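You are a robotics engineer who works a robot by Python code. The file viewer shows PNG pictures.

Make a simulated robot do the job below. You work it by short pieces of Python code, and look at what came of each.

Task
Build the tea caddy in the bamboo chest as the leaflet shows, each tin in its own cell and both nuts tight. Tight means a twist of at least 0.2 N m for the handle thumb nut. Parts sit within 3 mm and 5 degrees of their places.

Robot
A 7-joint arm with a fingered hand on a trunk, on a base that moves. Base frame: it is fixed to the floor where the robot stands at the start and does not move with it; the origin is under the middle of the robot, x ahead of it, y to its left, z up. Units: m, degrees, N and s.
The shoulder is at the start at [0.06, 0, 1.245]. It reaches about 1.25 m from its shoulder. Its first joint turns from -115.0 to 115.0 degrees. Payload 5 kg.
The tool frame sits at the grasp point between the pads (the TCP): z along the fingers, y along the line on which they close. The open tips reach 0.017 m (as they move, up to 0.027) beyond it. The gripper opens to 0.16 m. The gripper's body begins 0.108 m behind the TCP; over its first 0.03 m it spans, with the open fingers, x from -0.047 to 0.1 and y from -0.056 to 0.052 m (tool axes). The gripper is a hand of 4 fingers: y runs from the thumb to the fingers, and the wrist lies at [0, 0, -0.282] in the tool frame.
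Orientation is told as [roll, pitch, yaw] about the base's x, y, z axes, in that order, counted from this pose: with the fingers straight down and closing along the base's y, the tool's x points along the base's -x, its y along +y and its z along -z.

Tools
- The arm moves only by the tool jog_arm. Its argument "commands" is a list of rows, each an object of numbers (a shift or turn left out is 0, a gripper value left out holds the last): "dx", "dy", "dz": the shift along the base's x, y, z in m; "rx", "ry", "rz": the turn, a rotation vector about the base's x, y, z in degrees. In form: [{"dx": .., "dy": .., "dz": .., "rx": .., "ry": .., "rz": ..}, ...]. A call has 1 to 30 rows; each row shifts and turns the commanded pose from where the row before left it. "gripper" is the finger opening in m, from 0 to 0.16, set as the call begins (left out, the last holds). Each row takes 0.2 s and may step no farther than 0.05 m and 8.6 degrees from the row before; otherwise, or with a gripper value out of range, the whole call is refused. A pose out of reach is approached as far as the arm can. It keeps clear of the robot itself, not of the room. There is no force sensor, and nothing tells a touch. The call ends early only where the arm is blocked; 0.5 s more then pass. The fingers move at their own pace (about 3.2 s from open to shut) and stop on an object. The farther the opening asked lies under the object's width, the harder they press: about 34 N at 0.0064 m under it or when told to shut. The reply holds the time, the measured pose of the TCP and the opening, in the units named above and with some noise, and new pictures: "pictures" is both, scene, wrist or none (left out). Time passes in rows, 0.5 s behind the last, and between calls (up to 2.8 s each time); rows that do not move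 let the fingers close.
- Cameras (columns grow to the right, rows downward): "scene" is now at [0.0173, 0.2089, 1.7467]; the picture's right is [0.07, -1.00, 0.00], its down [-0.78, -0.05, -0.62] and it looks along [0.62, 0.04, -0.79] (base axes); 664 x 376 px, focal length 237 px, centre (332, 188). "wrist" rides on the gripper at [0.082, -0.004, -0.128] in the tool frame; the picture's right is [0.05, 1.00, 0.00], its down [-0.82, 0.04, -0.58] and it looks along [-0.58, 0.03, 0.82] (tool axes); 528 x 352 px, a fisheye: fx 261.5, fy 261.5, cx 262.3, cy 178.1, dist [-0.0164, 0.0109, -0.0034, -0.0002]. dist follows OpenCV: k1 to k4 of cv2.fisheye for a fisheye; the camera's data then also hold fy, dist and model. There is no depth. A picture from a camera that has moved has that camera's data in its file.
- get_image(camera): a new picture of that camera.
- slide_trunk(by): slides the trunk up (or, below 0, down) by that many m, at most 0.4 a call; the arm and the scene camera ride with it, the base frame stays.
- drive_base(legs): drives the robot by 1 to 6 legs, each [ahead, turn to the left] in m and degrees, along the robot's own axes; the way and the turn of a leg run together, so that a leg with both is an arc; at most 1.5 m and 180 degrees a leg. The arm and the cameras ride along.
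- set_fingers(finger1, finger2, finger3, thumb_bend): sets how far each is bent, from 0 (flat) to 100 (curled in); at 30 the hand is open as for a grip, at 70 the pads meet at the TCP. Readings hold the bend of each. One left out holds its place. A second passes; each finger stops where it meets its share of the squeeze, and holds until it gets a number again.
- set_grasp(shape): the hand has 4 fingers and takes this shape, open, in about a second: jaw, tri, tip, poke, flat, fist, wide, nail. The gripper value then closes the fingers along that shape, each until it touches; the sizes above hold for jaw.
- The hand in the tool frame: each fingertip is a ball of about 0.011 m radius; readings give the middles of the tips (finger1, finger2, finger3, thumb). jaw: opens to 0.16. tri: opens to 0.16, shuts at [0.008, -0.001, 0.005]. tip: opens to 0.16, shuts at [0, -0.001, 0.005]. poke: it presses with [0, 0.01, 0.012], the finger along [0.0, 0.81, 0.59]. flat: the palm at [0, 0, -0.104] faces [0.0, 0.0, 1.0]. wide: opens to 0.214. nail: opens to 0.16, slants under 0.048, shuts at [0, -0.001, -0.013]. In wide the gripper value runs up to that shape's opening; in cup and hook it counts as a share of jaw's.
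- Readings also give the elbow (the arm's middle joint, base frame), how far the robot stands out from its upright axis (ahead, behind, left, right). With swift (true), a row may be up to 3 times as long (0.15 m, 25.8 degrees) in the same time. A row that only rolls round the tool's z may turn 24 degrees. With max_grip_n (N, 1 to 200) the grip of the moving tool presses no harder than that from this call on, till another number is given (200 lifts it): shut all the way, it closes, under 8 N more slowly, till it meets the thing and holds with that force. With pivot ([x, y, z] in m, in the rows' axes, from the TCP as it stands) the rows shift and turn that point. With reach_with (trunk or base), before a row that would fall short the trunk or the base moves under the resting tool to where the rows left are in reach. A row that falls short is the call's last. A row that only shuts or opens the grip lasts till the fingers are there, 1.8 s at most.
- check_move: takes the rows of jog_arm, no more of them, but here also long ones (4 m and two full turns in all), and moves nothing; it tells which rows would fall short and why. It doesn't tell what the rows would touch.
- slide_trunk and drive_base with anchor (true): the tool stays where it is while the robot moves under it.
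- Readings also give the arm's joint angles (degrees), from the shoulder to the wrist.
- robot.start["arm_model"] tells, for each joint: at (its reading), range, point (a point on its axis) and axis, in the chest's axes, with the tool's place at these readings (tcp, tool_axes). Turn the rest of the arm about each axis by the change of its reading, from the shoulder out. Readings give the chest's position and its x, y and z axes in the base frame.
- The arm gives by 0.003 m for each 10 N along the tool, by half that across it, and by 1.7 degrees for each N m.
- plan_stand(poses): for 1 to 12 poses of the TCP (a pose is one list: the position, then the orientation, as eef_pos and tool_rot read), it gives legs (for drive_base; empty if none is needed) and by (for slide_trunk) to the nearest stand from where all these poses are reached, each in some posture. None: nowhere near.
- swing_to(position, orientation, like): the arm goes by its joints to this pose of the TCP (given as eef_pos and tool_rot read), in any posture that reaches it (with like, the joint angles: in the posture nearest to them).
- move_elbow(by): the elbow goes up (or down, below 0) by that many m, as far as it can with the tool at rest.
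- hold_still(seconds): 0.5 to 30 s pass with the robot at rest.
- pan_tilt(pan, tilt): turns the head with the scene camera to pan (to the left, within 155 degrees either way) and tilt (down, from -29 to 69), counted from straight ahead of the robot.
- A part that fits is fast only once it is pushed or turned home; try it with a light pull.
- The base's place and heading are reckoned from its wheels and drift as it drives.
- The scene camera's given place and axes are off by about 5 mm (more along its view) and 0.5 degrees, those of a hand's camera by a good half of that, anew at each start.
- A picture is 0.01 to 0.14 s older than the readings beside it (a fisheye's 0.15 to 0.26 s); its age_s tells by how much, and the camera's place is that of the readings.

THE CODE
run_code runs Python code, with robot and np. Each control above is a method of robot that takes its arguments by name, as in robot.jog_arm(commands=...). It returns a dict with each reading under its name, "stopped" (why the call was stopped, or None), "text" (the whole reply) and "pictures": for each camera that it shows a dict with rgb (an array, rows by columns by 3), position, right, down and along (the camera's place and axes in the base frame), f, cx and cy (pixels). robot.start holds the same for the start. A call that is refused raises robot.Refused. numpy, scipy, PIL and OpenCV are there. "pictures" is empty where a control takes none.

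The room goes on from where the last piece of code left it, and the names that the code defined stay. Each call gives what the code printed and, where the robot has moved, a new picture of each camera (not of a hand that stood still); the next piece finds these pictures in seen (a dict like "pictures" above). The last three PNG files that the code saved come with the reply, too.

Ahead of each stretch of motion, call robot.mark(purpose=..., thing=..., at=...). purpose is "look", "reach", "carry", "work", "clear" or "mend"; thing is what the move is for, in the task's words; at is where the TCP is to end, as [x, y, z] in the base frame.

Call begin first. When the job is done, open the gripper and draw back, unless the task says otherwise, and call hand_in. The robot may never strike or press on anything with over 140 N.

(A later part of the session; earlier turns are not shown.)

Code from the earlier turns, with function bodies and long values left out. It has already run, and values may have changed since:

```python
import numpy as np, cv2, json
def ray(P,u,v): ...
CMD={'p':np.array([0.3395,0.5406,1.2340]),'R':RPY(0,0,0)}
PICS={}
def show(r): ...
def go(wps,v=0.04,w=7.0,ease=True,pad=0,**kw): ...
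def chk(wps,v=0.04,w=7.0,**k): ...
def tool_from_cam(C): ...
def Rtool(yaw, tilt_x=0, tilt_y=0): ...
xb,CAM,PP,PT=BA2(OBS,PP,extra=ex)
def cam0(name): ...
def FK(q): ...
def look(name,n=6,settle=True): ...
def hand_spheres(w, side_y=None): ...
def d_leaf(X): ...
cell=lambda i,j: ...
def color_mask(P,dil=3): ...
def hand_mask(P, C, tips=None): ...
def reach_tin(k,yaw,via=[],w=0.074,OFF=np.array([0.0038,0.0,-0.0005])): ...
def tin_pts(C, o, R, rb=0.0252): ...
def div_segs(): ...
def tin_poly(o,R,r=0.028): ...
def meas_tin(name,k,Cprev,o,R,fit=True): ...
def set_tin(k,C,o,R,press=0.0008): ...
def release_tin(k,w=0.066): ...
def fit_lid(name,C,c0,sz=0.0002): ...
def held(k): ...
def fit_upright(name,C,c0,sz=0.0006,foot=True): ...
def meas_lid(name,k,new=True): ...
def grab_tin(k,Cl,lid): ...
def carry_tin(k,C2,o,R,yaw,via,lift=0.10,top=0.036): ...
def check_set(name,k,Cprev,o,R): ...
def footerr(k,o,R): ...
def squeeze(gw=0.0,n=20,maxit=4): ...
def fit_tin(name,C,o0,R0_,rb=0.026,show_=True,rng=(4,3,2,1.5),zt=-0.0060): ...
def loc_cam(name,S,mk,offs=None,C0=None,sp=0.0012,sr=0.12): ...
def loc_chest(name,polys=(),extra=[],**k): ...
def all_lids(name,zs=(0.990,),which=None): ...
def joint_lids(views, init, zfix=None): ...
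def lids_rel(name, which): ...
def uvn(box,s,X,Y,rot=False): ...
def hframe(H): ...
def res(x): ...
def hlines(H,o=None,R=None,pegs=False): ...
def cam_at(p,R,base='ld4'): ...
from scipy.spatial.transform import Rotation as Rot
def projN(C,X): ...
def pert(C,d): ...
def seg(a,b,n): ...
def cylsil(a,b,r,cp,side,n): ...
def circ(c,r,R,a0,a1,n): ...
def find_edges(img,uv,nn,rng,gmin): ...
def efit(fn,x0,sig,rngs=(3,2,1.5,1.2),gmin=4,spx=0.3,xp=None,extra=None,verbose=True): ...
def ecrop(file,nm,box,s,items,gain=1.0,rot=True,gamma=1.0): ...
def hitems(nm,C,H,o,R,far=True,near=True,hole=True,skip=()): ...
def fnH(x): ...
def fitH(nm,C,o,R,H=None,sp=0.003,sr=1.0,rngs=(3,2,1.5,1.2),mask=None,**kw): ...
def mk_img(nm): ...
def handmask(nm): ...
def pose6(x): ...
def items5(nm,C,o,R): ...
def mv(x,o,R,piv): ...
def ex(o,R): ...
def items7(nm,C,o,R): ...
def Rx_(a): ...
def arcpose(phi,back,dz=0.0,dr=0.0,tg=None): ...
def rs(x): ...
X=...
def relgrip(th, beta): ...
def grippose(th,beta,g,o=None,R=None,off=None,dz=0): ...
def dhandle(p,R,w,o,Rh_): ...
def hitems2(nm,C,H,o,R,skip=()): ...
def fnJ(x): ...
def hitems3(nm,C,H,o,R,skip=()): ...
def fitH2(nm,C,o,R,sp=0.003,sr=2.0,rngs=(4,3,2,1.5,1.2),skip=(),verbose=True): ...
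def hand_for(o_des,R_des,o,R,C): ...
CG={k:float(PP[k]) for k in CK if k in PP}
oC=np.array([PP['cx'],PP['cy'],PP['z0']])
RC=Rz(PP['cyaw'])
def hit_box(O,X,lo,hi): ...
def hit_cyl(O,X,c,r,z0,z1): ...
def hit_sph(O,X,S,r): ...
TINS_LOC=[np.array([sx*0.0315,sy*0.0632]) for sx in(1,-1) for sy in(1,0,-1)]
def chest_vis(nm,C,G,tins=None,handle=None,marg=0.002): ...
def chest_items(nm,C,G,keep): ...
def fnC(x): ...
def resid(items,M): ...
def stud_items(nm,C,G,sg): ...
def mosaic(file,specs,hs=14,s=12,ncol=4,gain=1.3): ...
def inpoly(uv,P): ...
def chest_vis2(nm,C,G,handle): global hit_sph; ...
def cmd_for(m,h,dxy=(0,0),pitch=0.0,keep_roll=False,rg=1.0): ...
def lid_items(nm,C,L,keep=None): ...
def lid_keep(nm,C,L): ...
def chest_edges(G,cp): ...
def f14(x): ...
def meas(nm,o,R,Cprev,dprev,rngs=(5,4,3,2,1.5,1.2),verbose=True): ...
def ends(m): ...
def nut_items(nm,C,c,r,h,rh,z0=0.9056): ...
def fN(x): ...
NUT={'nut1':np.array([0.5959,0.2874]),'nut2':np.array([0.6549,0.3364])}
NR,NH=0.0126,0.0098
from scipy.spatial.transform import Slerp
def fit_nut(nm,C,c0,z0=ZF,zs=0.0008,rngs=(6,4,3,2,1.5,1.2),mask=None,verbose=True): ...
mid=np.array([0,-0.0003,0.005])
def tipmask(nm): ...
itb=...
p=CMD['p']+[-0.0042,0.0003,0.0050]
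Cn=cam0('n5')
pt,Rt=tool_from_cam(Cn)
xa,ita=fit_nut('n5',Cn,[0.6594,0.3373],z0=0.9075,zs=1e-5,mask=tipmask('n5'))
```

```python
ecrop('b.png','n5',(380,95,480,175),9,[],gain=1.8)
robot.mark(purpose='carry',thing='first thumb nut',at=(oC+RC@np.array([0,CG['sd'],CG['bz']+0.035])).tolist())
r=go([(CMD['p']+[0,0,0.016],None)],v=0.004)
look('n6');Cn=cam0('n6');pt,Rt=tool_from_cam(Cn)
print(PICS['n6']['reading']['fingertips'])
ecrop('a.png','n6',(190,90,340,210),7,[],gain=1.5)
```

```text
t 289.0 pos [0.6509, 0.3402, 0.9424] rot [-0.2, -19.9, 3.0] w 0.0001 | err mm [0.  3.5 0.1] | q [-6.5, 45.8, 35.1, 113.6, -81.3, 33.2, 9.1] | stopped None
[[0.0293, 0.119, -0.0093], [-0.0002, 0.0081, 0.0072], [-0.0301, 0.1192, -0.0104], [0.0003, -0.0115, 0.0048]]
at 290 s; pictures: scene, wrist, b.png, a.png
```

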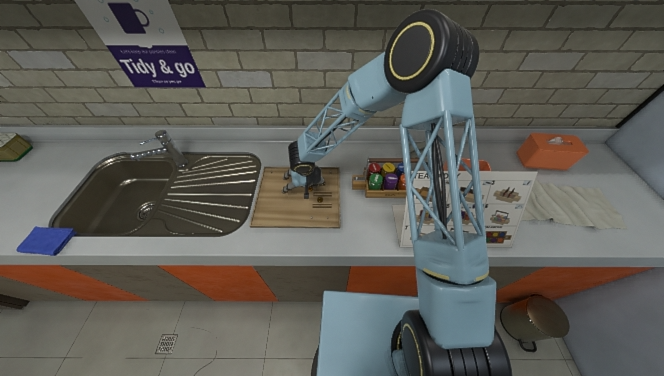

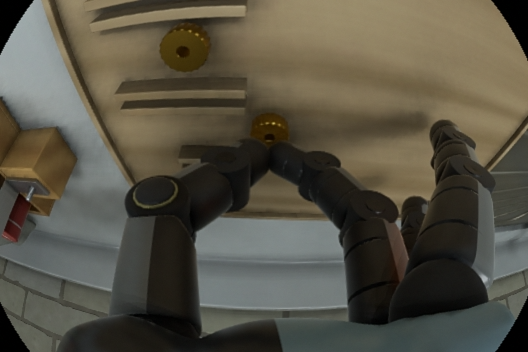

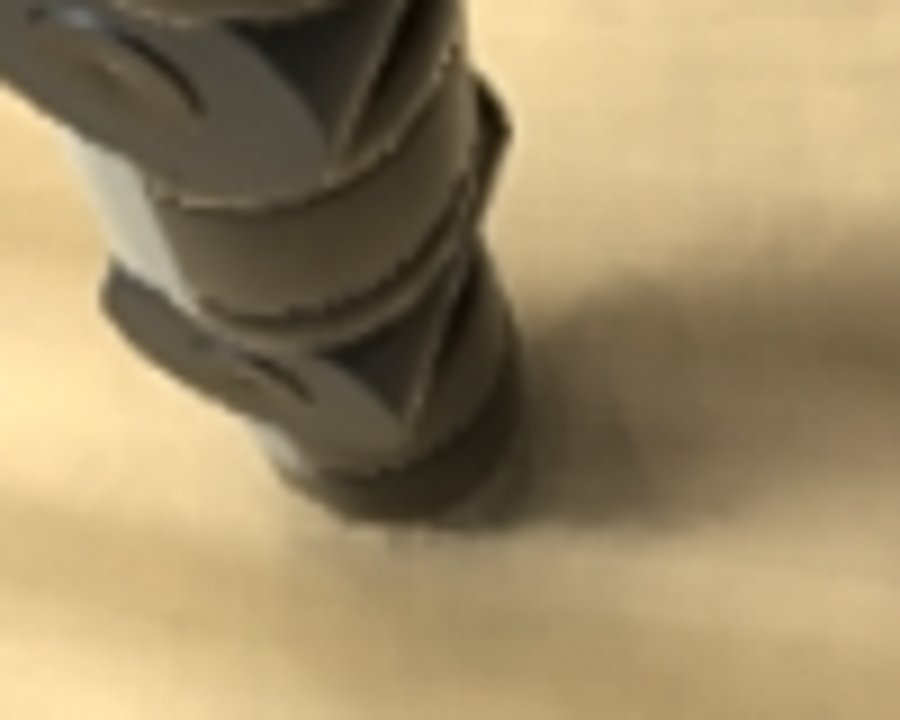

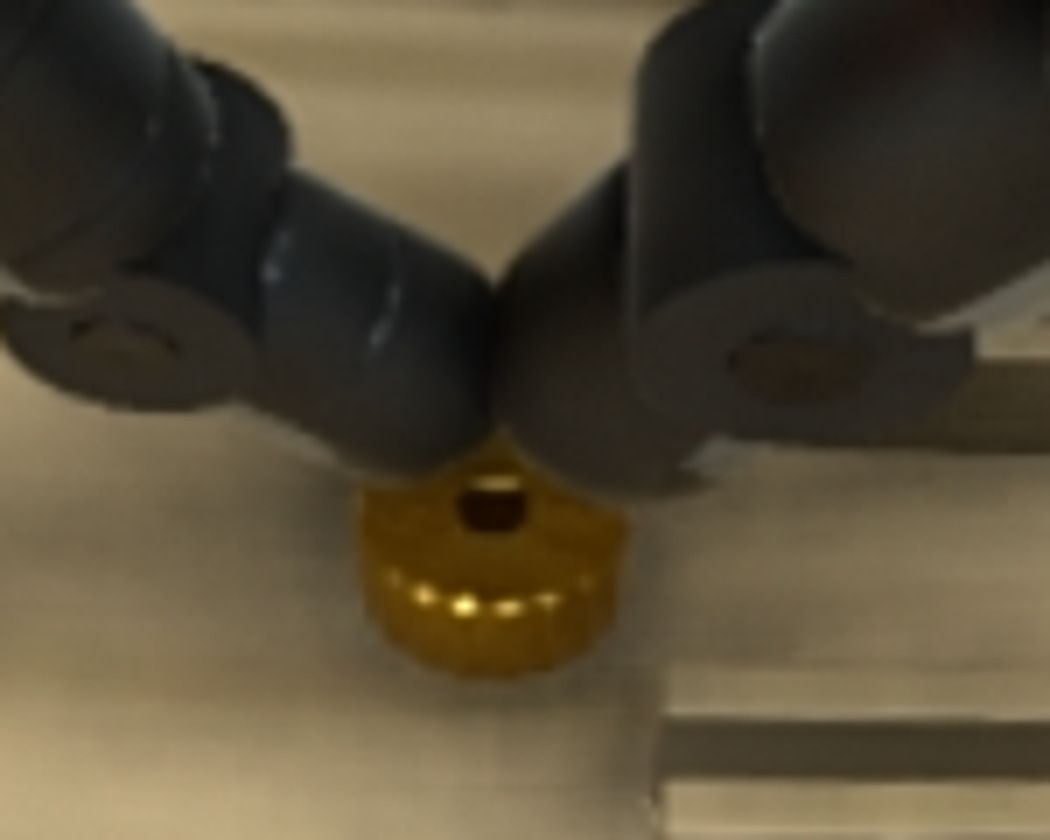

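```python
robot.mark(purpose='mend',thing='first thumb nut',at=[0.655,0.337,0.912])
Rn=Rtool(3,0,-8)
r=go([(np.array([0.6535,0.3367,0.953]),Rn)],v=0.006,w=4)
r=robot.set_grasp(shape='nail');show(r)
r=go([(np.array([0.6535,0.3367,0.940]),Rn)],v=0.002,gripper=0.036)
r=squeeze(0.036,3)
look('n7');Cn=cam0('n7');pt,Rt=tool_from_cam(Cn)
print(PICS['n7']['reading']['text'][:260])
xa,ita=fit_nut('n7',Cn,[0.6589,0.337],z0=0.907,zs=0.0005);print(xa,'tool',pt)
ecrop('a.png','n7',(170,70,360,220),6,ita,gain=1.7)
```

```text
t 291.5 pos [0.652, 0.341, 0.9534] rot [0.0, -8.1, 3.2] w 0.0001 | err mm [-1.5  4.3  0.4] | q [1.0, 50.5, 44.3, 105.9, -60.6, 42.6, -14.8] | stopped None
t 292.4 pos [0.6523, 0.3405, 0.9535] rot [-0.1, -8.2, 3.1] w 0.16 | err mm [-1.2  3.8  0.5] | q [1.0, 50.5, 44.3, 105.9, -60.7, 42.6, -14.7] | stopped None
t 297.2 pos [0.654, 0.339, 0.9405] rot [-0.1, -8.1, 3.1] w 0.0366 | err mm [0.5 2.3 0.5] | q [0.3, 51.3, 43.2, 105.8, -61.6, 41.6, -14.0] | stopped None
t 298.0 pos [0.6541, 0.3389, 0.9406] rot [-0.1, -8.2, 3.1] w 0.0366 | err mm [0.6 2.2 0.6] | q [0.3, 51.3, 43.2, 105.8, -61.6, 41.6, -13.9] | stopped None
[[0.0303, 0.1243, -0.0151], [0.0002, 0.0284, -0.0116], [-0.0301, 0.1238, -0.0146], [0.0, -0.0307, -0.0129]]
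time: 298.5
eef_pos: [0.6541, 0.3389, 0.9405]
tool_rot: [-0.1, -8.2, 3.1]
width: 0.0366
shape: nail
bend: [2.0, 66.0, 2.0, 51.0]
fingertips: [[0.0303, 0.1243, -0.0151], [0.0002, 0.0284, -0.0116], [-0.0301, 0.1238, -0.0146], [0.0, -0.0307, -0.0129]]
joint angle
n7/far 18/18 0.11~0.18 | n7/near 8/12 0.52~0.85 | n7/hole 12/12 -0.26~0.38 | n7/bot 12/12 0.09~0.16
[0.66   0.3401 0.9063] tool [0.659  0.3402 0.9407]
at 299 s; pictures: scene, wrist, a.png
```

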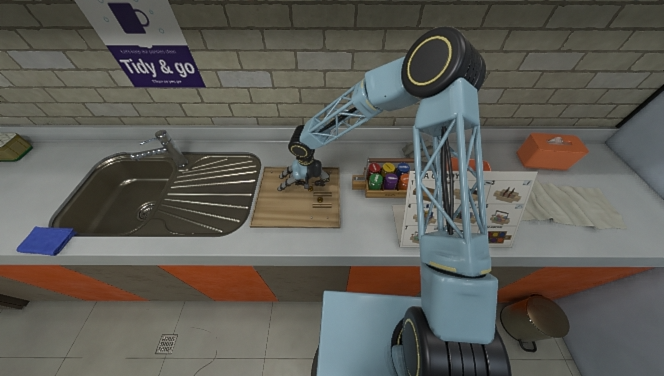

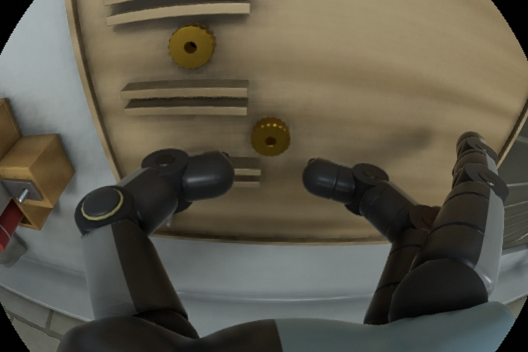

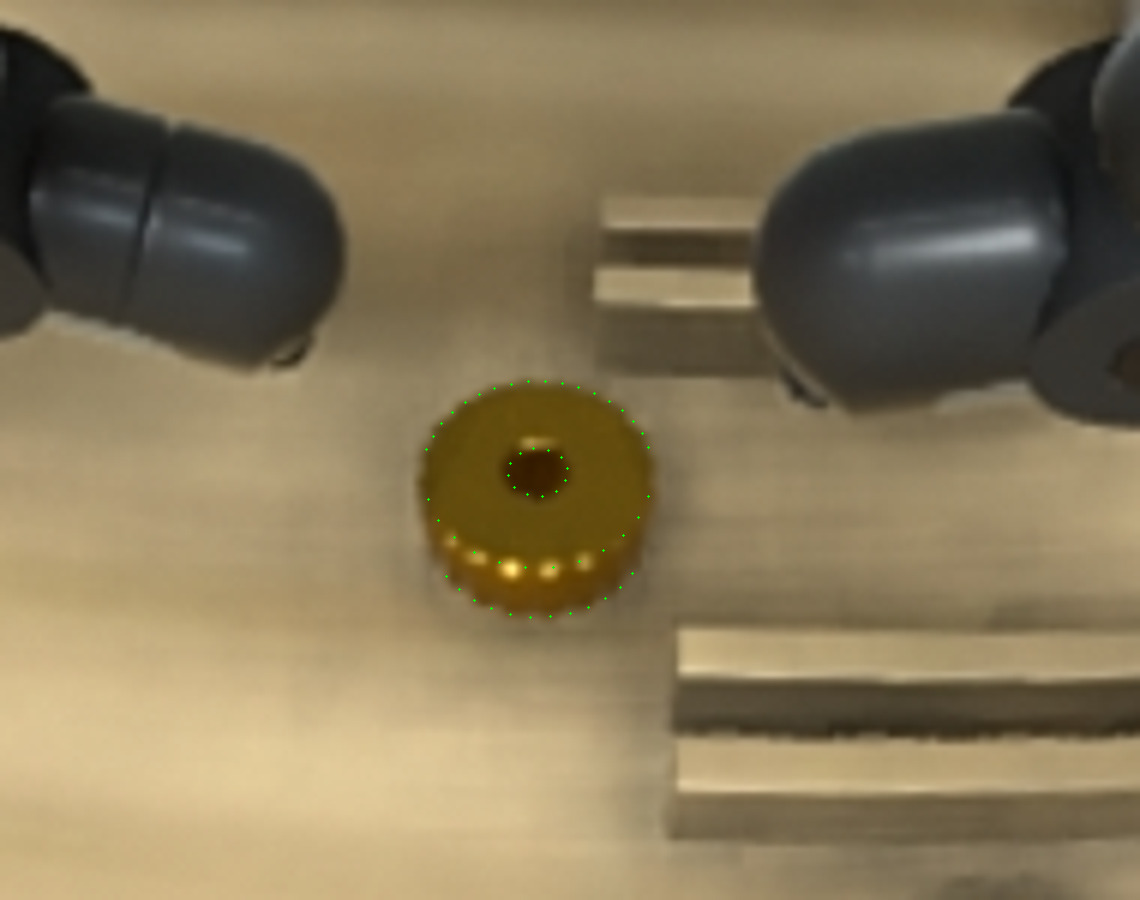

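```python
Rn=Rtool(3,-1,-8)
midn=np.array([0,-0.0004,-0.012])
Rt2=Rn@CMD['R'].T@Rt
des=np.array([0.6596,0.3401,0.9065+0.0130])
d=des-Rt2@midn-pt;print(d)
robot.mark(purpose='reach',thing='first thumb nut',at=(CMD['p']+d).tolist())
r=go([(CMD['p']+d+[0,0,0.004],Rn)],v=0.007)
look('n8');Cn=cam0('n8');pt,Rt=tool_from_cam(Cn)
xa,ita=fit_nut('n8',Cn,[0.660,0.3401],z0=0.9068,zs=0.0005,mask=tipmask('n8'));print(xa,'pinch',pt+Rt@midn,pt-CMD['p'])
xb,itb=fit_nut('n8',Cn,[0.6,0.289],z0=xa[2],zs=1e-5,rngs=(8,6,4,3,2,1.5),verbose=False);print(np.linalg.norm(xa[:2]-xb[:2]))
ecrop('a.png','n8',(190,100,340,220),7,ita,gain=1.7)
```

```text
[ 0.0023  0.0006 -0.0331]
t 300.0 pos [0.6553, 0.3404, 0.9118] rot [0.8, -8.0, 3.0] w 0.0366 | err mm [-0.5  3.1  0.9] | q [-0.6, 53.5, 41.1, 105.5, -63.5, 38.9, -12.7] | stopped None
n8/far 18/18 0.12~0.30 | n8/near 12/12 0.52~0.62 | n8/hole 12/12 -0.09~0.43 | n8/bot 12/12 0.02~0.20
[0.6594 0.338  0.9057] pinch [0.659  0.3376 0.9222] [ 0.0049  0.0009 -0.0006]
0.07786551389060901
at 301 s; pictures: scene, wrist, a.png
```

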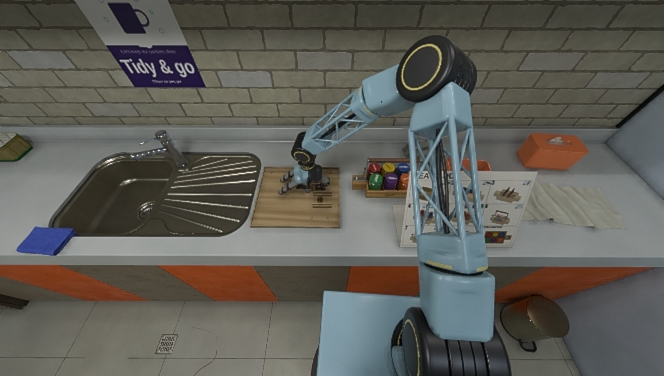

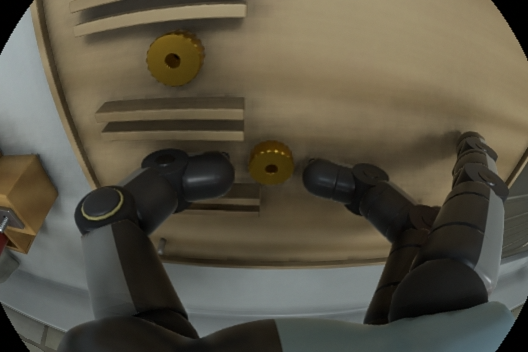

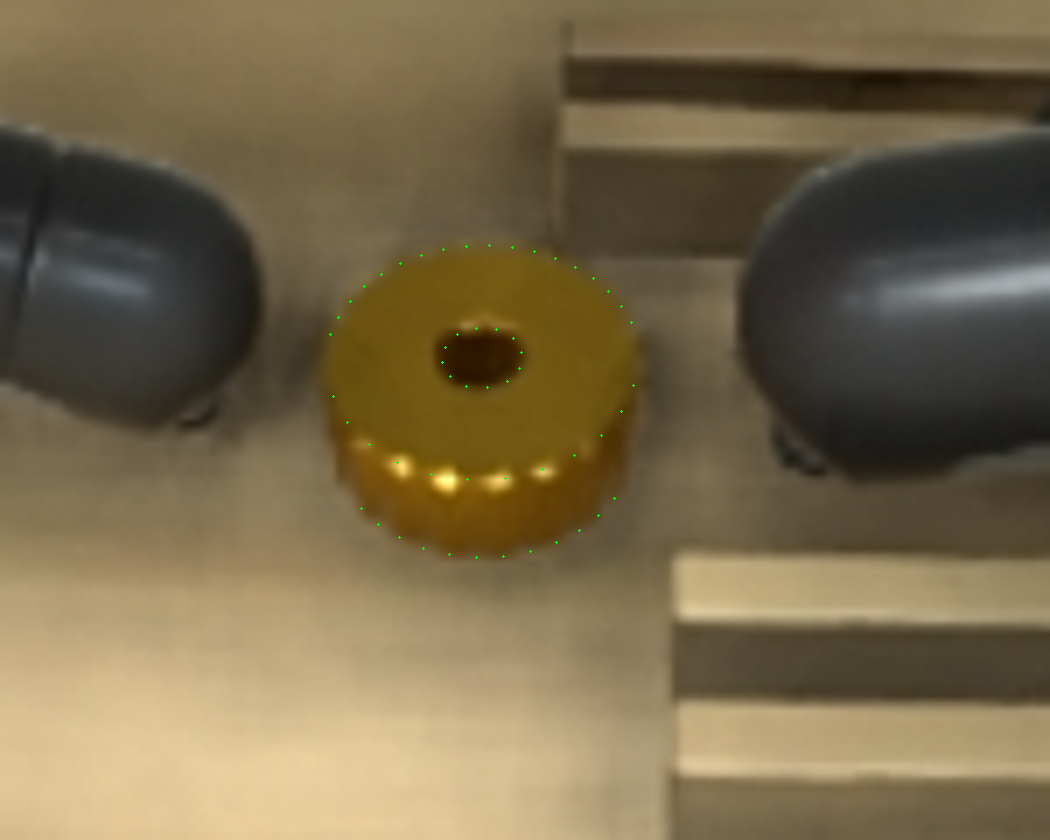

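```python
r=go([(CMD['p']+[-0.0003,0.0005,-0.0045],None)],v=0.0015)
look('n9');Cn=cam0('n9');pt,Rt=tool_from_cam(Cn)
xa,ita=fit_nut('n9',Cn,xa[:2],z0=0.9062,zs=0.0005,mask=tipmask('n9'));print(xa,'pinch',pt+Rt@midn,pt-CMD['p'])
print(PICS['n9']['reading']['fingertips'])
ecrop('a.png','n9',(190,100,340,220),7,ita,gain=1.7)
```

```text
t 301.9 pos [0.6551, 0.3395, 0.908] rot [0.7, -8.1, 3.1] w 0.0366 | err mm [-0.4  1.7  1.6] | q [-0.5, 54.2, 41.4, 105.4, -64.6, 39.1, -11.9] | stopped None
n9/far 18/18 0.09~0.46 | n9/near 12/12 0.42~0.46 | n9/hole 12/12 -0.19~0.43 | n9/bot 12/12 -0.10~0.21
[0.6579 0.3388 0.9056] pinch [0.6571 0.3388 0.9181] [ 0.0033  0.0016 -0.0003]
[[0.0303, 0.1243, -0.0151], [0.0002, 0.0284, -0.0116], [-0.0301, 0.1238, -0.0146], [0.0, -0.0314, -0.014]]
at 302 s; pictures: scene, wrist, a.png
```

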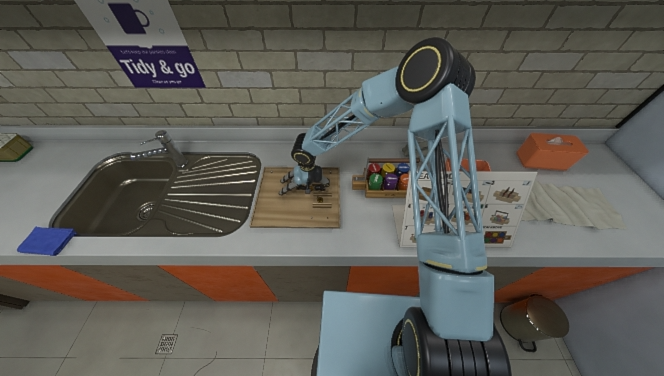

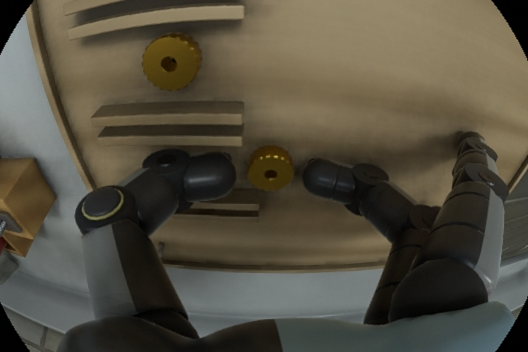

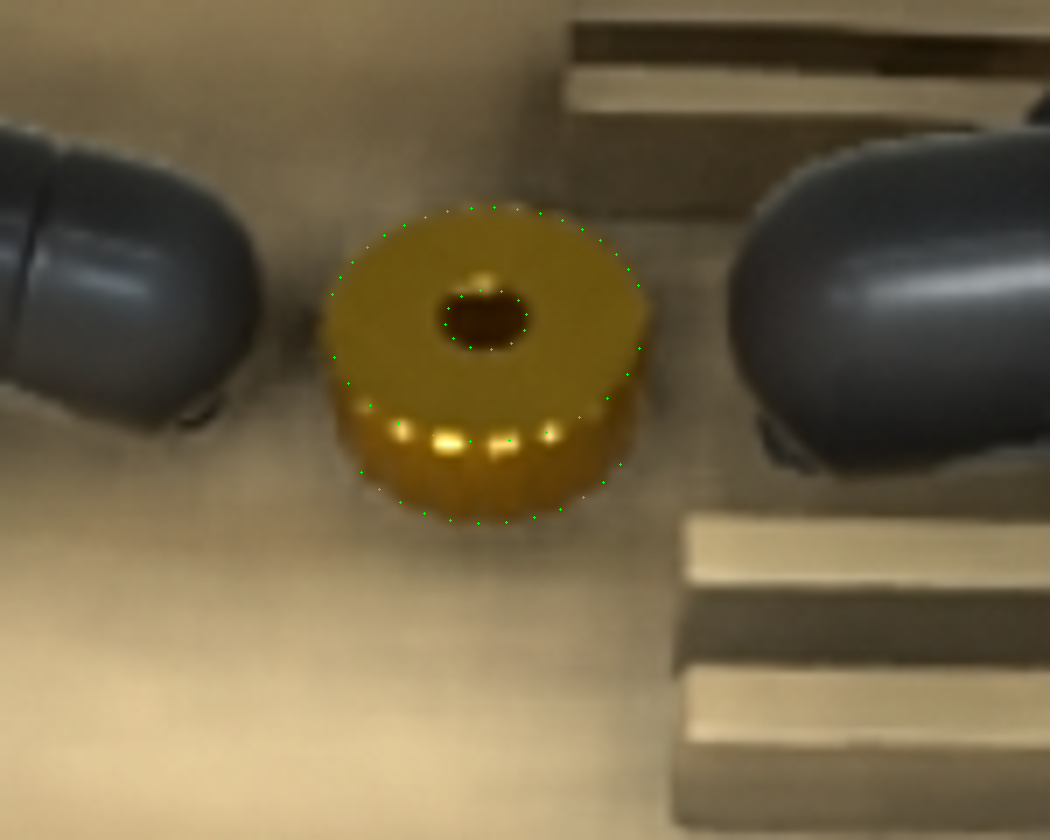

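```python
r=go([(CMD['p']+[0.0004,0,-0.0008],None)],v=0.0015,ease=False,gripper=0.0,max_grip_n=5)
r=squeeze(0.0,4)
look('n10');Cn=cam0('n10');pt,Rt=tool_from_cam(Cn)
ecrop('a.png','n10',(190,100,340,220),7,[],gain=1.7)
```

```text
t 303.1 pos [0.6565, 0.3409, 0.9068] rot [0.8, -8.0, 3.1] w 0.0254 | err mm [0.6 3.1 1.2] | q [-0.5, 54.2, 41.4, 105.4, -64.7, 39.1, -11.9] | stopped None
t 304.3 pos [0.6547, 0.3403, 0.9074] rot [1.6, -7.9, 2.9] w 0.0197 | err mm [-1.2  2.5  1.8] | q [0.1, 54.2, 41.7, 105.6, -64.5, 38.4, -12.1] | stopped None
[[0.0307, 0.1184, -0.0098], [0.0006, 0.019, -0.0115], [-0.0295, 0.1075, -0.0024], [-0.0011, -0.0254, -0.0136]]
at 305 s; pictures: scene, wrist, a.png
```

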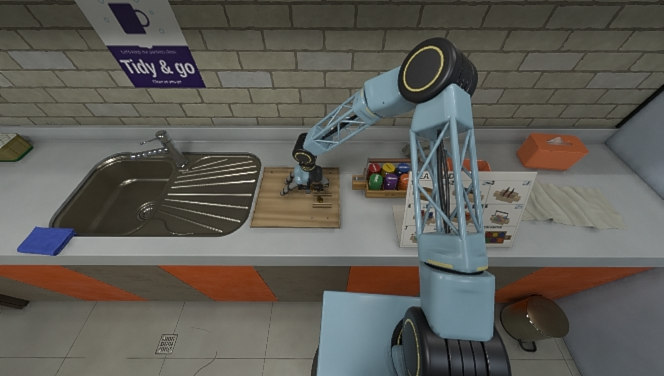

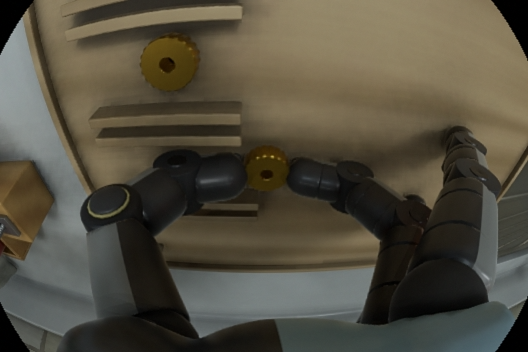

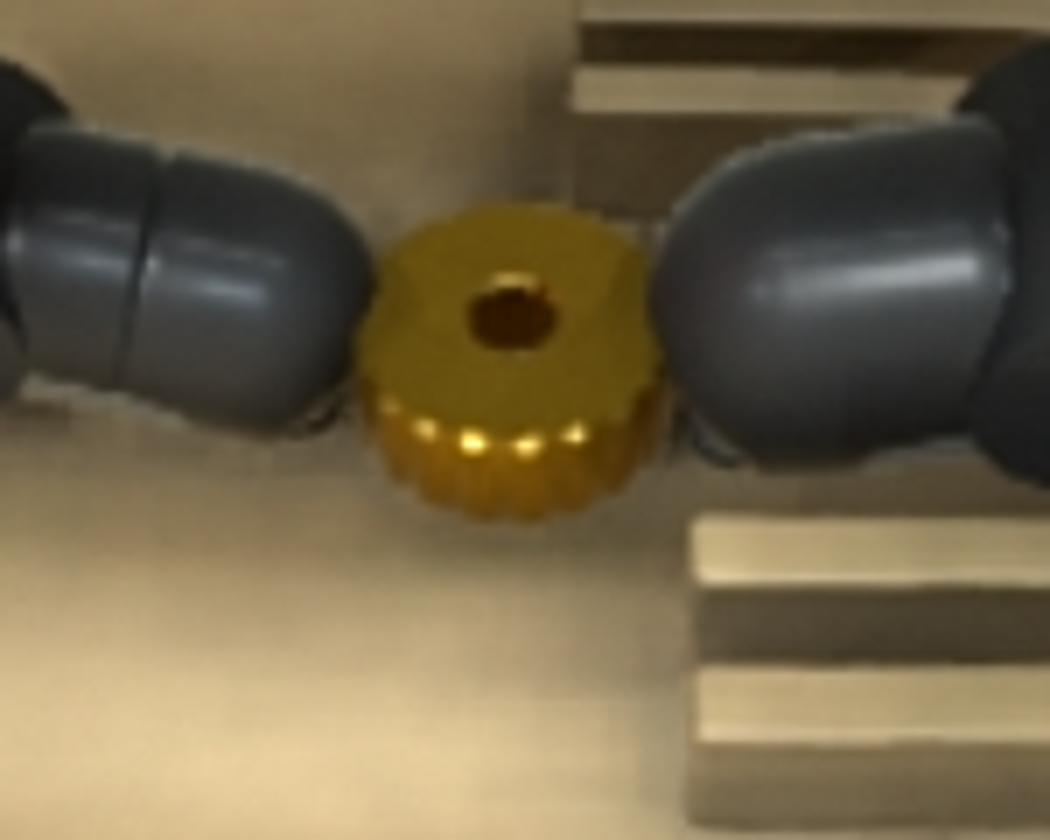

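```python
robot.mark(purpose='carry',thing='first thumb nut',at=(oC+RC@np.array([0,CG['sd'],CG['bz']+0.02])).tolist())
r=go([(CMD['p']+[0,0,0.022],None)],v=0.006)
look('n11');Cn=cam0('n11');pt,Rt=tool_from_cam(Cn)
print(PICS['n11']['reading']['fingertips'])
ecrop('a.png','n11',(190,100,340,220),7,[],gain=1.7)
```

```text
t 306.1 pos [0.656, 0.3389, 0.9283] rot [0.8, -8.2, 3.1] w 0.0197 | err mm [0.1 1.1 0.7] | q [0.4, 52.5, 42.7, 105.7, -62.7, 40.2, -13.5] | stopped None
[[0.0304, 0.1082, -0.0018], [0.0006, 0.019, -0.0115], [-0.0309, 0.1059, -0.0003], [-0.0011, -0.0254, -0.0136]]
at 307 s; pictures: scene, wrist, a.png
```

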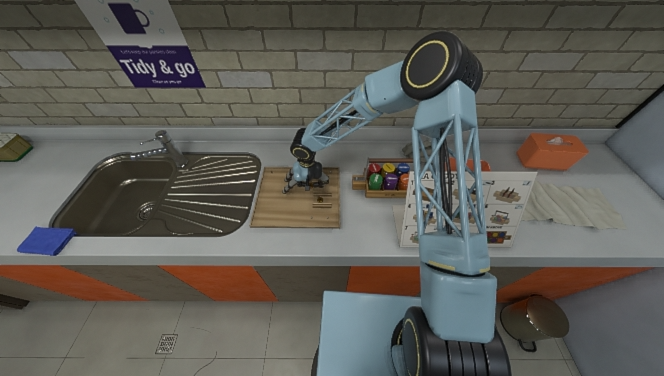

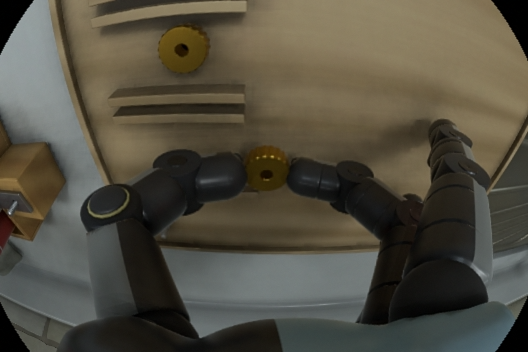

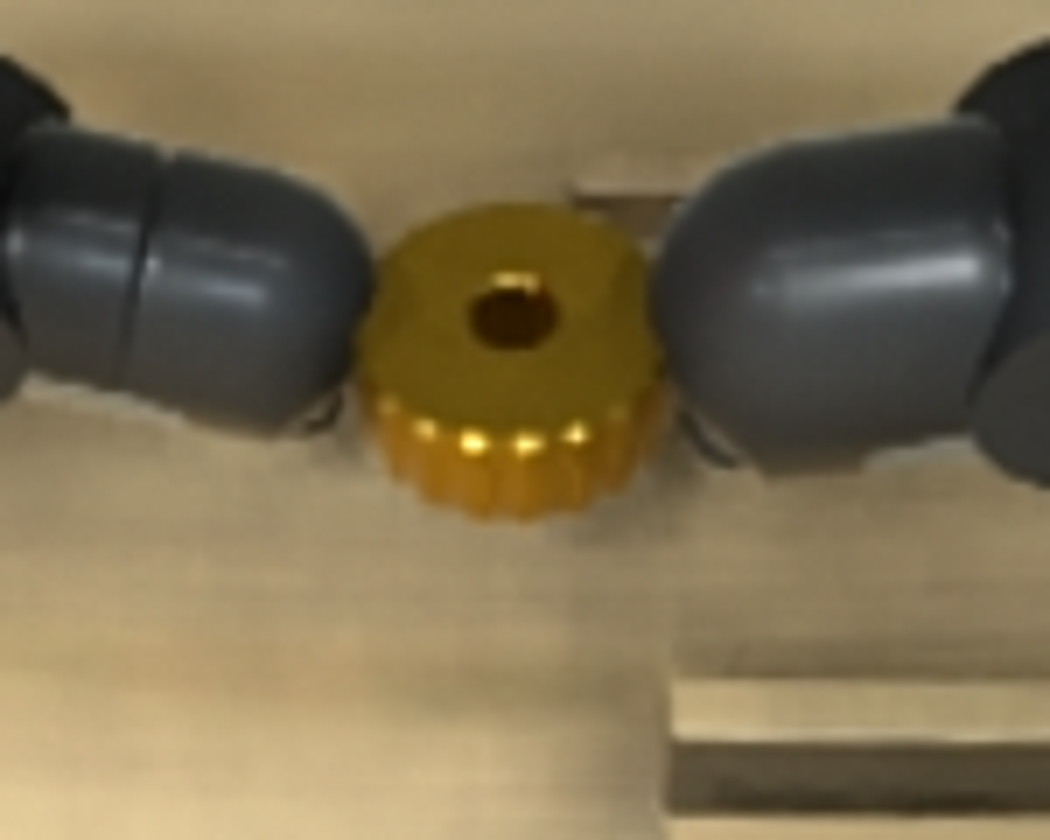

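```python
C=cam0('n10');pt,Rt=tool_from_cam(C)
xa,ita=fit_nut('n10',C,[0.658,0.338],z0=0.9062,zs=0.0004,mask=tipmask('n10'))
nut_t=Rt.T@(np.array(xa)-pt);nut_R=Rt.T.copy();print('nut base in tool',nut_t,'axis',nut_R[:,2])
def bp(u,v,xp):
    d=Rt.T@np.ravel(ray(C,u,v));o=Rt.T@(C['position']-pt);return o+d*(xp-o[0])/d[0]
for lab,uv,xp in[('th dist',(175,160),0.016),('th prox',(108,202),0.017),('f2 dist',(353,170),0.013),('f2 mid',(412,208),0.013),('f1 dist',(470,138),0.042),('f1 mid',(484,175),0.043),('f1 base',(455,300),0.044)]:
    print(lab,np.round(bp(*uv,xp),4))
X,r=hand_spheres(0.02)
for a in np.c_[X,r]:
    if abs(a[0])<0.005 or abs(a[0])>0.04: print(np.round(a,3),end=' ')
ecrop('a.png','n11',(60,100,520,352),3,[],gain=1.9)
```

```text
n10/far 13/13 -0.04~0.37 | n10/near 9/10 0.26~0.24 | n10/hole 12/12 -0.37~0.33 | n10/bot 12/12 -0.09~0.26
nut base in tool [ 0.0009 -0.0029 -0.0001] axis [-0.138   0.0334 -0.9899]
Traceback (most recent call last):
  File "code141", line 7, in <module>
    print(lab,np.round(bp(*uv,xp),4))
                       ~~^^^^^^^^
  File "code141", line 5, in bp
    d=Rt.T@np.ravel(ray(C,u,v));o=Rt.T@(C['position']-pt);return o+d*(xp-o[0])/d[0]
      ~~~~^~~~~~~~~~~~~~~~~~~~~
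ValueError: matmul: Input operand 1 has a mismatch in its core dimension 0, with gufunc signature (n?,k),(k,m?)->(n?,m?) (size 6 is different from 3)
at 307 s; pictures: none, as the robot has not moved
```

```python
def bp(u,v,xp):
    d=Rt.T@ray(C,u,v)[1];o=Rt.T@(C['position']-pt);return o+d*(xp-o[0])/d[0]
for lab,uv,xp in[('th dist',(175,160),0.016),('th prox',(108,202),0.017),('f2 dist',(353,170),0.013),('f2 mid',(412,208),0.013),('f1 dist',(470,138),0.042),('f1 mid',(484,175),0.043),('f1 base',(455,300),0.044)]:
    print(lab,np.round(bp(*uv,xp),4))
X,r=hand_spheres(0.02)
for a in np.c_[X,r]:
    if abs(a[0])<0.005 or abs(a[0])>0.04: print(np.round(a,3),end=' ')
ecrop('a.png','n11',(60,100,520,352),3,[],gain=1.9)
```

```text
th dist [ 0.016  -0.0472 -0.0247]
th prox [ 0.017  -0.0668 -0.0591]
f2 dist [ 0.013   0.0403 -0.0223]
f2 mid [ 0.013   0.0619 -0.051 ]
f1 dist [ 0.042   0.1019 -0.0298]
f1 mid [ 0.043   0.0769 -0.0672]
f1 base [ 0.044   0.0288 -0.1122]
[0.    0.02  0.006 0.01 ] [0.    0.024 0.    0.01 ] [ 0.     0.028 -0.006  0.01 ] [ 0.     0.032 -0.012  0.01 ] [ 0.     0.036 -0.019  0.01 ] [ 0.     0.036 -0.019  0.013] [ 0.     0.04  -0.027  0.013] [ 0.     0.044 -0.036  0.013] [ 0.     0.048 -0.044  0.013] [ 0.     0.052 -0.053  0.013] [ 0.     0.052 -0.053  0.014] [ 0.     0.049 -0.066  0.014] [ 0.     0.046 -0.079  0.014] [ 0.     0.043 -0.092  0.014] [ 0.     0.04  -0.105  0.014] [ 0.    -0.022  0.004  0.012] [ 0.    -0.025 -0.002  0.012] [ 0.    -0.027 -0.008  0.012] [ 0.    -0.03  -0.014  0.012] [ 0.    -0.032 -0.02   0.012] [ 0.    -0.032 -0.02   0.015] [ 0.    -0.038 -0.028  0.015] [ 0.    -0.044 -0.037  0.015] [ 0.    -0.05  -0.046  0.015] [ 0.    -0.056 -0.054  0.015] [ 0.    -0.056 -0.054  0.016] [ 0.    -0.052 -0.067  0.016] [ 0.    -0.048 -0.08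   0.016] [ 0.    -0.044 -0.092  0.016] [ 0.    -0.04  -0.105  0.016] [ 0.    0.   -0.17  0.05] [ 0.     0.    -0.202  0.05 ] [ 0.     0.    -0.235  0.05 ] [ 0.     0.    -0.267  0.05 ] [ 0.    0.   -0.3   0.05] [ 0.051 -0.001 -0.138  0.017] [ 0.062 -0.002 -0.136  0.017] [ 0.073 -0.003 -0.134  0.017] [ 0.084 -0.004 -0.132  0.017] [-0.055  0.    -0.15   0.022]
at 307 s; pictures: a.png
```

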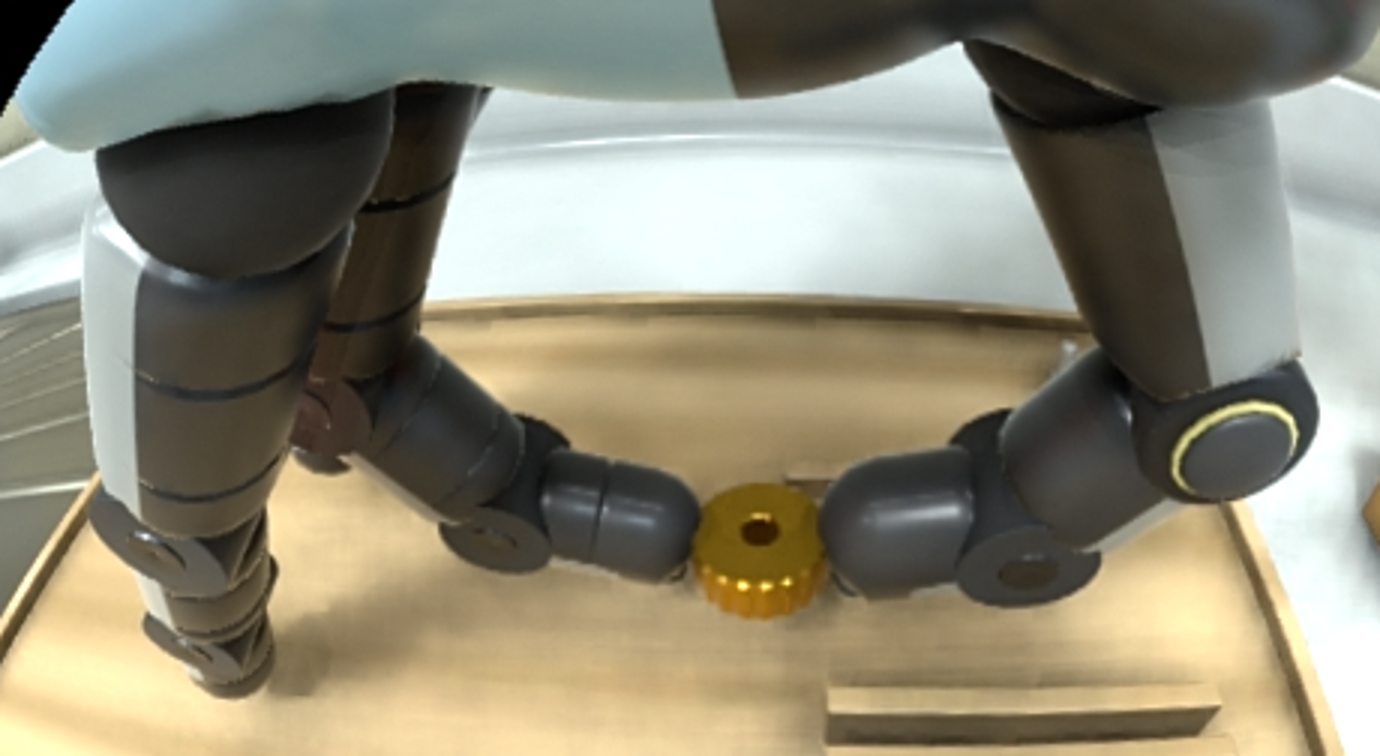

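```python
def chain(pts,rads,n=5):
    X=[];r=[]
    for a,b,rr in zip(pts[:-1],pts[1:],rads):
        for f in np.linspace(0,1,n): X.append(np.array(a)+f*(np.array(b)-np.array(a)));r.append(rr)
    return X,r
def hand2(shape,w,sq):
    e=(w-0.02)/2;X=[];r=[]
    if shape=='nail':
        f2=[(0,0.0205+e,-0.0115),(0,0.0418+e,-0.0223),(0,0.063+e*0.6,-0.051),(0,0.035,-0.11)];th=[(0,-0.0235-e,-0.0133),(0,-0.046-e,-0.0247),(0,-0.066-e*0.6,-0.059),(0,-0.038,-0.11)]
    else:
        f2=[(0,0.021+e,0.0058),(0,0.037+e,-0.017),(0,0.053+e*0.6,-0.053),(0,0.035,-0.11)];th=[(0,-0.0228-e,0.004),(0,-0.034-e,-0.02),(0,-0.057-e*0.6,-0.054),(0,-0.038,-0.11)]
    for ch,rd in((f2,(0.011,0.013,0.014)),(th,(0.013,0.016,0.017))):
        a,b=chain(ch,rd);X+=a;r+=b
    for sx in(0.03,-0.03):
        for q in([(sx,0.104,0.0),(sx,0.1,-0.03),(sx,0.077,-0.067),(sx,0.033,-0.11)],[(sx,0.123,-0.014),(sx,0.112,-0.04),(sx,0.083,-0.072),(sx,0.033,-0.11)])[0 if sq else 1:]:
            a,b=chain(q,(0.011,0.013,0.014));X+=a;r+=b
    for x in np.linspace(-0.037,0.037,5):
        for y in np.linspace(-0.044,0.042,5):
            for z in(-0.116,-0.135,-0.155): X.append(np.array([x,y,z]));r.append(0.011)
    S,rr=hand_spheres(0.02);k=(S[:,2]<-0.125)&((np.abs(S[:,0])>0.04)|(S[:,2]<-0.16))
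    return np.vstack([X,S[k]]),np.r_[r,rr[k]]
def dbox(X,lo,hi):
    c=(np.array(lo)+hi)/2;h=(np.array(hi)-lo)/2;q=np.abs(X-c)-h
    return np.linalg.norm(np.maximum(q,0),axis=1)+np.minimum(q.max(1),0)
def hclear(p,R,shape,w,sq,full=False):
    S,r=hand2(shape,w,sq);W=p+S@R.T;X=(W-oC)@RC-[0,0,CG['bz']];Xa=X.copy();Xa[:,1]=np.abs(X[:,1]);o={}
    o['upright']=dbox(Xa,(-0.011,0.1005,0),(0.011,0.1037,0.128))
    o['bar']=np.hypot(np.hypot(X[:,0],X[:,2]-0.117),np.maximum(Xa[:,1]-0.1,0))-0.009
    o['foot']=dbox(Xa,(-0.011,0.1005,0),(0.011,0.1525,0.003))
    o['block']=dbox(Xa,(-0.0235,0.1,-0.046),(0.0235,0.156,0))
    o['chest']=dbox(X,(-0.0687,-0.1002,-0.046),(0.0687,0.1002,0))
    o['tins']=np.min([np.linalg.norm(np.c_[np.maximum(np.hypot(X[:,0]-c[0],X[:,1]-c[1])-0.0275,0),np.maximum(X[:,2]-0.044,0)],axis=1) for c in TINS_LOC],0)
    o['leaf']=np.array(d_leaf(W));o['counter']=W[:,2]-0.9011
    o={k:int(round(1000*float(np.min(v-r)))) for k,v in o.items()}
    return o if full else sorted(o.items(),key=lambda kv:kv[1])[:3]
STUD={sg:oC+RC@np.array([0,sg*CG['sd'],CG['bz']]) for sg in(1,-1)}
def nutpose(sg,psi,lean,h,anchor,roll=0.0):
    R=Rtool(-90+PP['cyaw']+psi,roll,-lean*sg);return STUD[sg]+[0,0,h]-R@anchor,R
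for lean in(8,11,14):
    for psi in(30,20,0,-20,-30):
        print(lean,psi,[hclear(*nutpose(1,psi,lean,h,nut_t,-1.9),'nail',0.02,True)[:2] for h in(0.016,0.008)])
```

```text
8 30 [[('upright', -2), ('bar', 2)], [('upright', -6), ('bar', -4)]]
8 20 [[('upright', 0), ('bar', 6)], [('upright', -3), ('bar', 1)]]
8 0 [[('upright', 5), ('bar', 6)], [('bar', 1), ('upright', 3)]]
8 -20 [[('upright', 1), ('bar', 6)], [('upright', -3), ('bar', 0)]]
8 -30 [[('upright', -3), ('bar', 3)], [('upright', -4), ('bar', -3)]]
11 30 [[('upright', 2), ('bar', 7)], [('upright', -1), ('bar', 2)]]
11 20 [[('upright', 5), ('bar', 10)], [('upright', 3), ('bar', 6)]]
11 0 [[('upright', 11), ('bar', 11)], [('bar', 7), ('foot', 7)]]
11 -20 [[('upright', 6), ('bar', 11)], [('upright', 4), ('bar', 6)]]
11 -30 [[('upright', 3), ('tins', 7)], [('upright', 1), ('bar', 3)]]
14 30 [[('upright', 8), ('bar', 12)], [('upright', 5), ('foot', 6)]]
14 20 [[('upright', 11), ('foot', 14)], [('foot', 7), ('block', 7)]]
14 0 [[('foot', 14), ('block', 15)], [('foot', 7), ('block', 7)]]
14 -20 [[('upright', 12), ('foot', 14)], [('foot', 6), ('block', 7)]]
14 -30 [[('tins', 8), ('upright', 9)], [('foot', 5), ('tins', 6)]]
at 307 s; pictures: none, as the robot has not moved
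```

```python
OFFs=np.array([0.0046,-0.0005,-0.0005])
pH,RHv=nutpose(1,18,12,0.029,nut_t,-1.5)
p0=CMD['p'].copy();R0_=CMD['R'].copy();sl=Slerp([0,1],Rot.from_matrix([R0_,RHv]))
wps=[(p0+[0.003,-0.015,0.035],sl(0.12).as_matrix()),(np.array([0.675,0.25,0.992]),sl(0.6).as_matrix()),(pH-OFFs+[-0.003,0.035,0.012],RHv),(pH-OFFs,RHv)]
def pathclear(wps,shape,w,sq,off=OFFs,n=4):
    prev=(CMD['p'],CMD['R']);worst=[]
    for p,R in wps:
        R=prev[1] if R is None else R
        s2=Slerp([0,1],Rot.from_matrix([prev[1],R]))
        worst.append(min((hclear(prev[0]+f*(p-prev[0])+off,s2(f).as_matrix(),shape,w,sq)[0] for f in np.linspace(0,1,n+1)[1:]),key=lambda kv:kv[1]))
        prev=(p,R)
    return worst
print(pathclear(wps,'nail',0.02,True))
chk(wps)
r=go(wps,v=0.02,w=5)
look('n12');Cn=cam0('n12');pt,Rt=tool_from_cam(Cn)
def nut3(nm,C,o,R,full=True):
    cp=R.T@(C['position']-o);a0=np.degrees(np.arctan2(cp[1],cp[0]))
    it={'far':circ((0,0,NH),NR,np.eye(3),a0+100,a0+260,18),'near':circ((0,0,NH),NR-0.0003,np.eye(3),a0-80,a0+80,12),'hole':circ((0,0,NH),0.0034,np.eye(3),0,360,12),'bot':circ((0,0,0),NR,np.eye(3),a0-65,a0+65,14)}
    return [(nm,C,o+X@R.T,T@R.T,k) for k,(X,T) in it.items()]
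ecrop('a.png','n12',(190,70,340,220),7,nut3('n12',Cn,pt+Rt@nut_t,Rt@nut_R)+stud_items('n12',Cn,CG,1),gain=1.5)
```

```text
[('counter', 21), ('counter', 54), ('foot', 41), ('upright', 17)]
7 every row is in reach
fingertips at the last pose, as now bent (base frame): [[0.782, 0.207, 0.976], [0.709, 0.148, 0.99], [0.802, 0.151, 0.988], [0.668, 0.132, 0.991]]
t 310.6 pos [0.6939, 0.1384, 0.9775] rot [1.4, -11.9, -68.1] w 0.0197 | err mm [0.5 2.1 0.7] | q [4.3, 41.6, 28.4, 108.1, -48.2, 42.4, 34.2] | stopped None
at 311 s; pictures: scene, wrist, a.png
```

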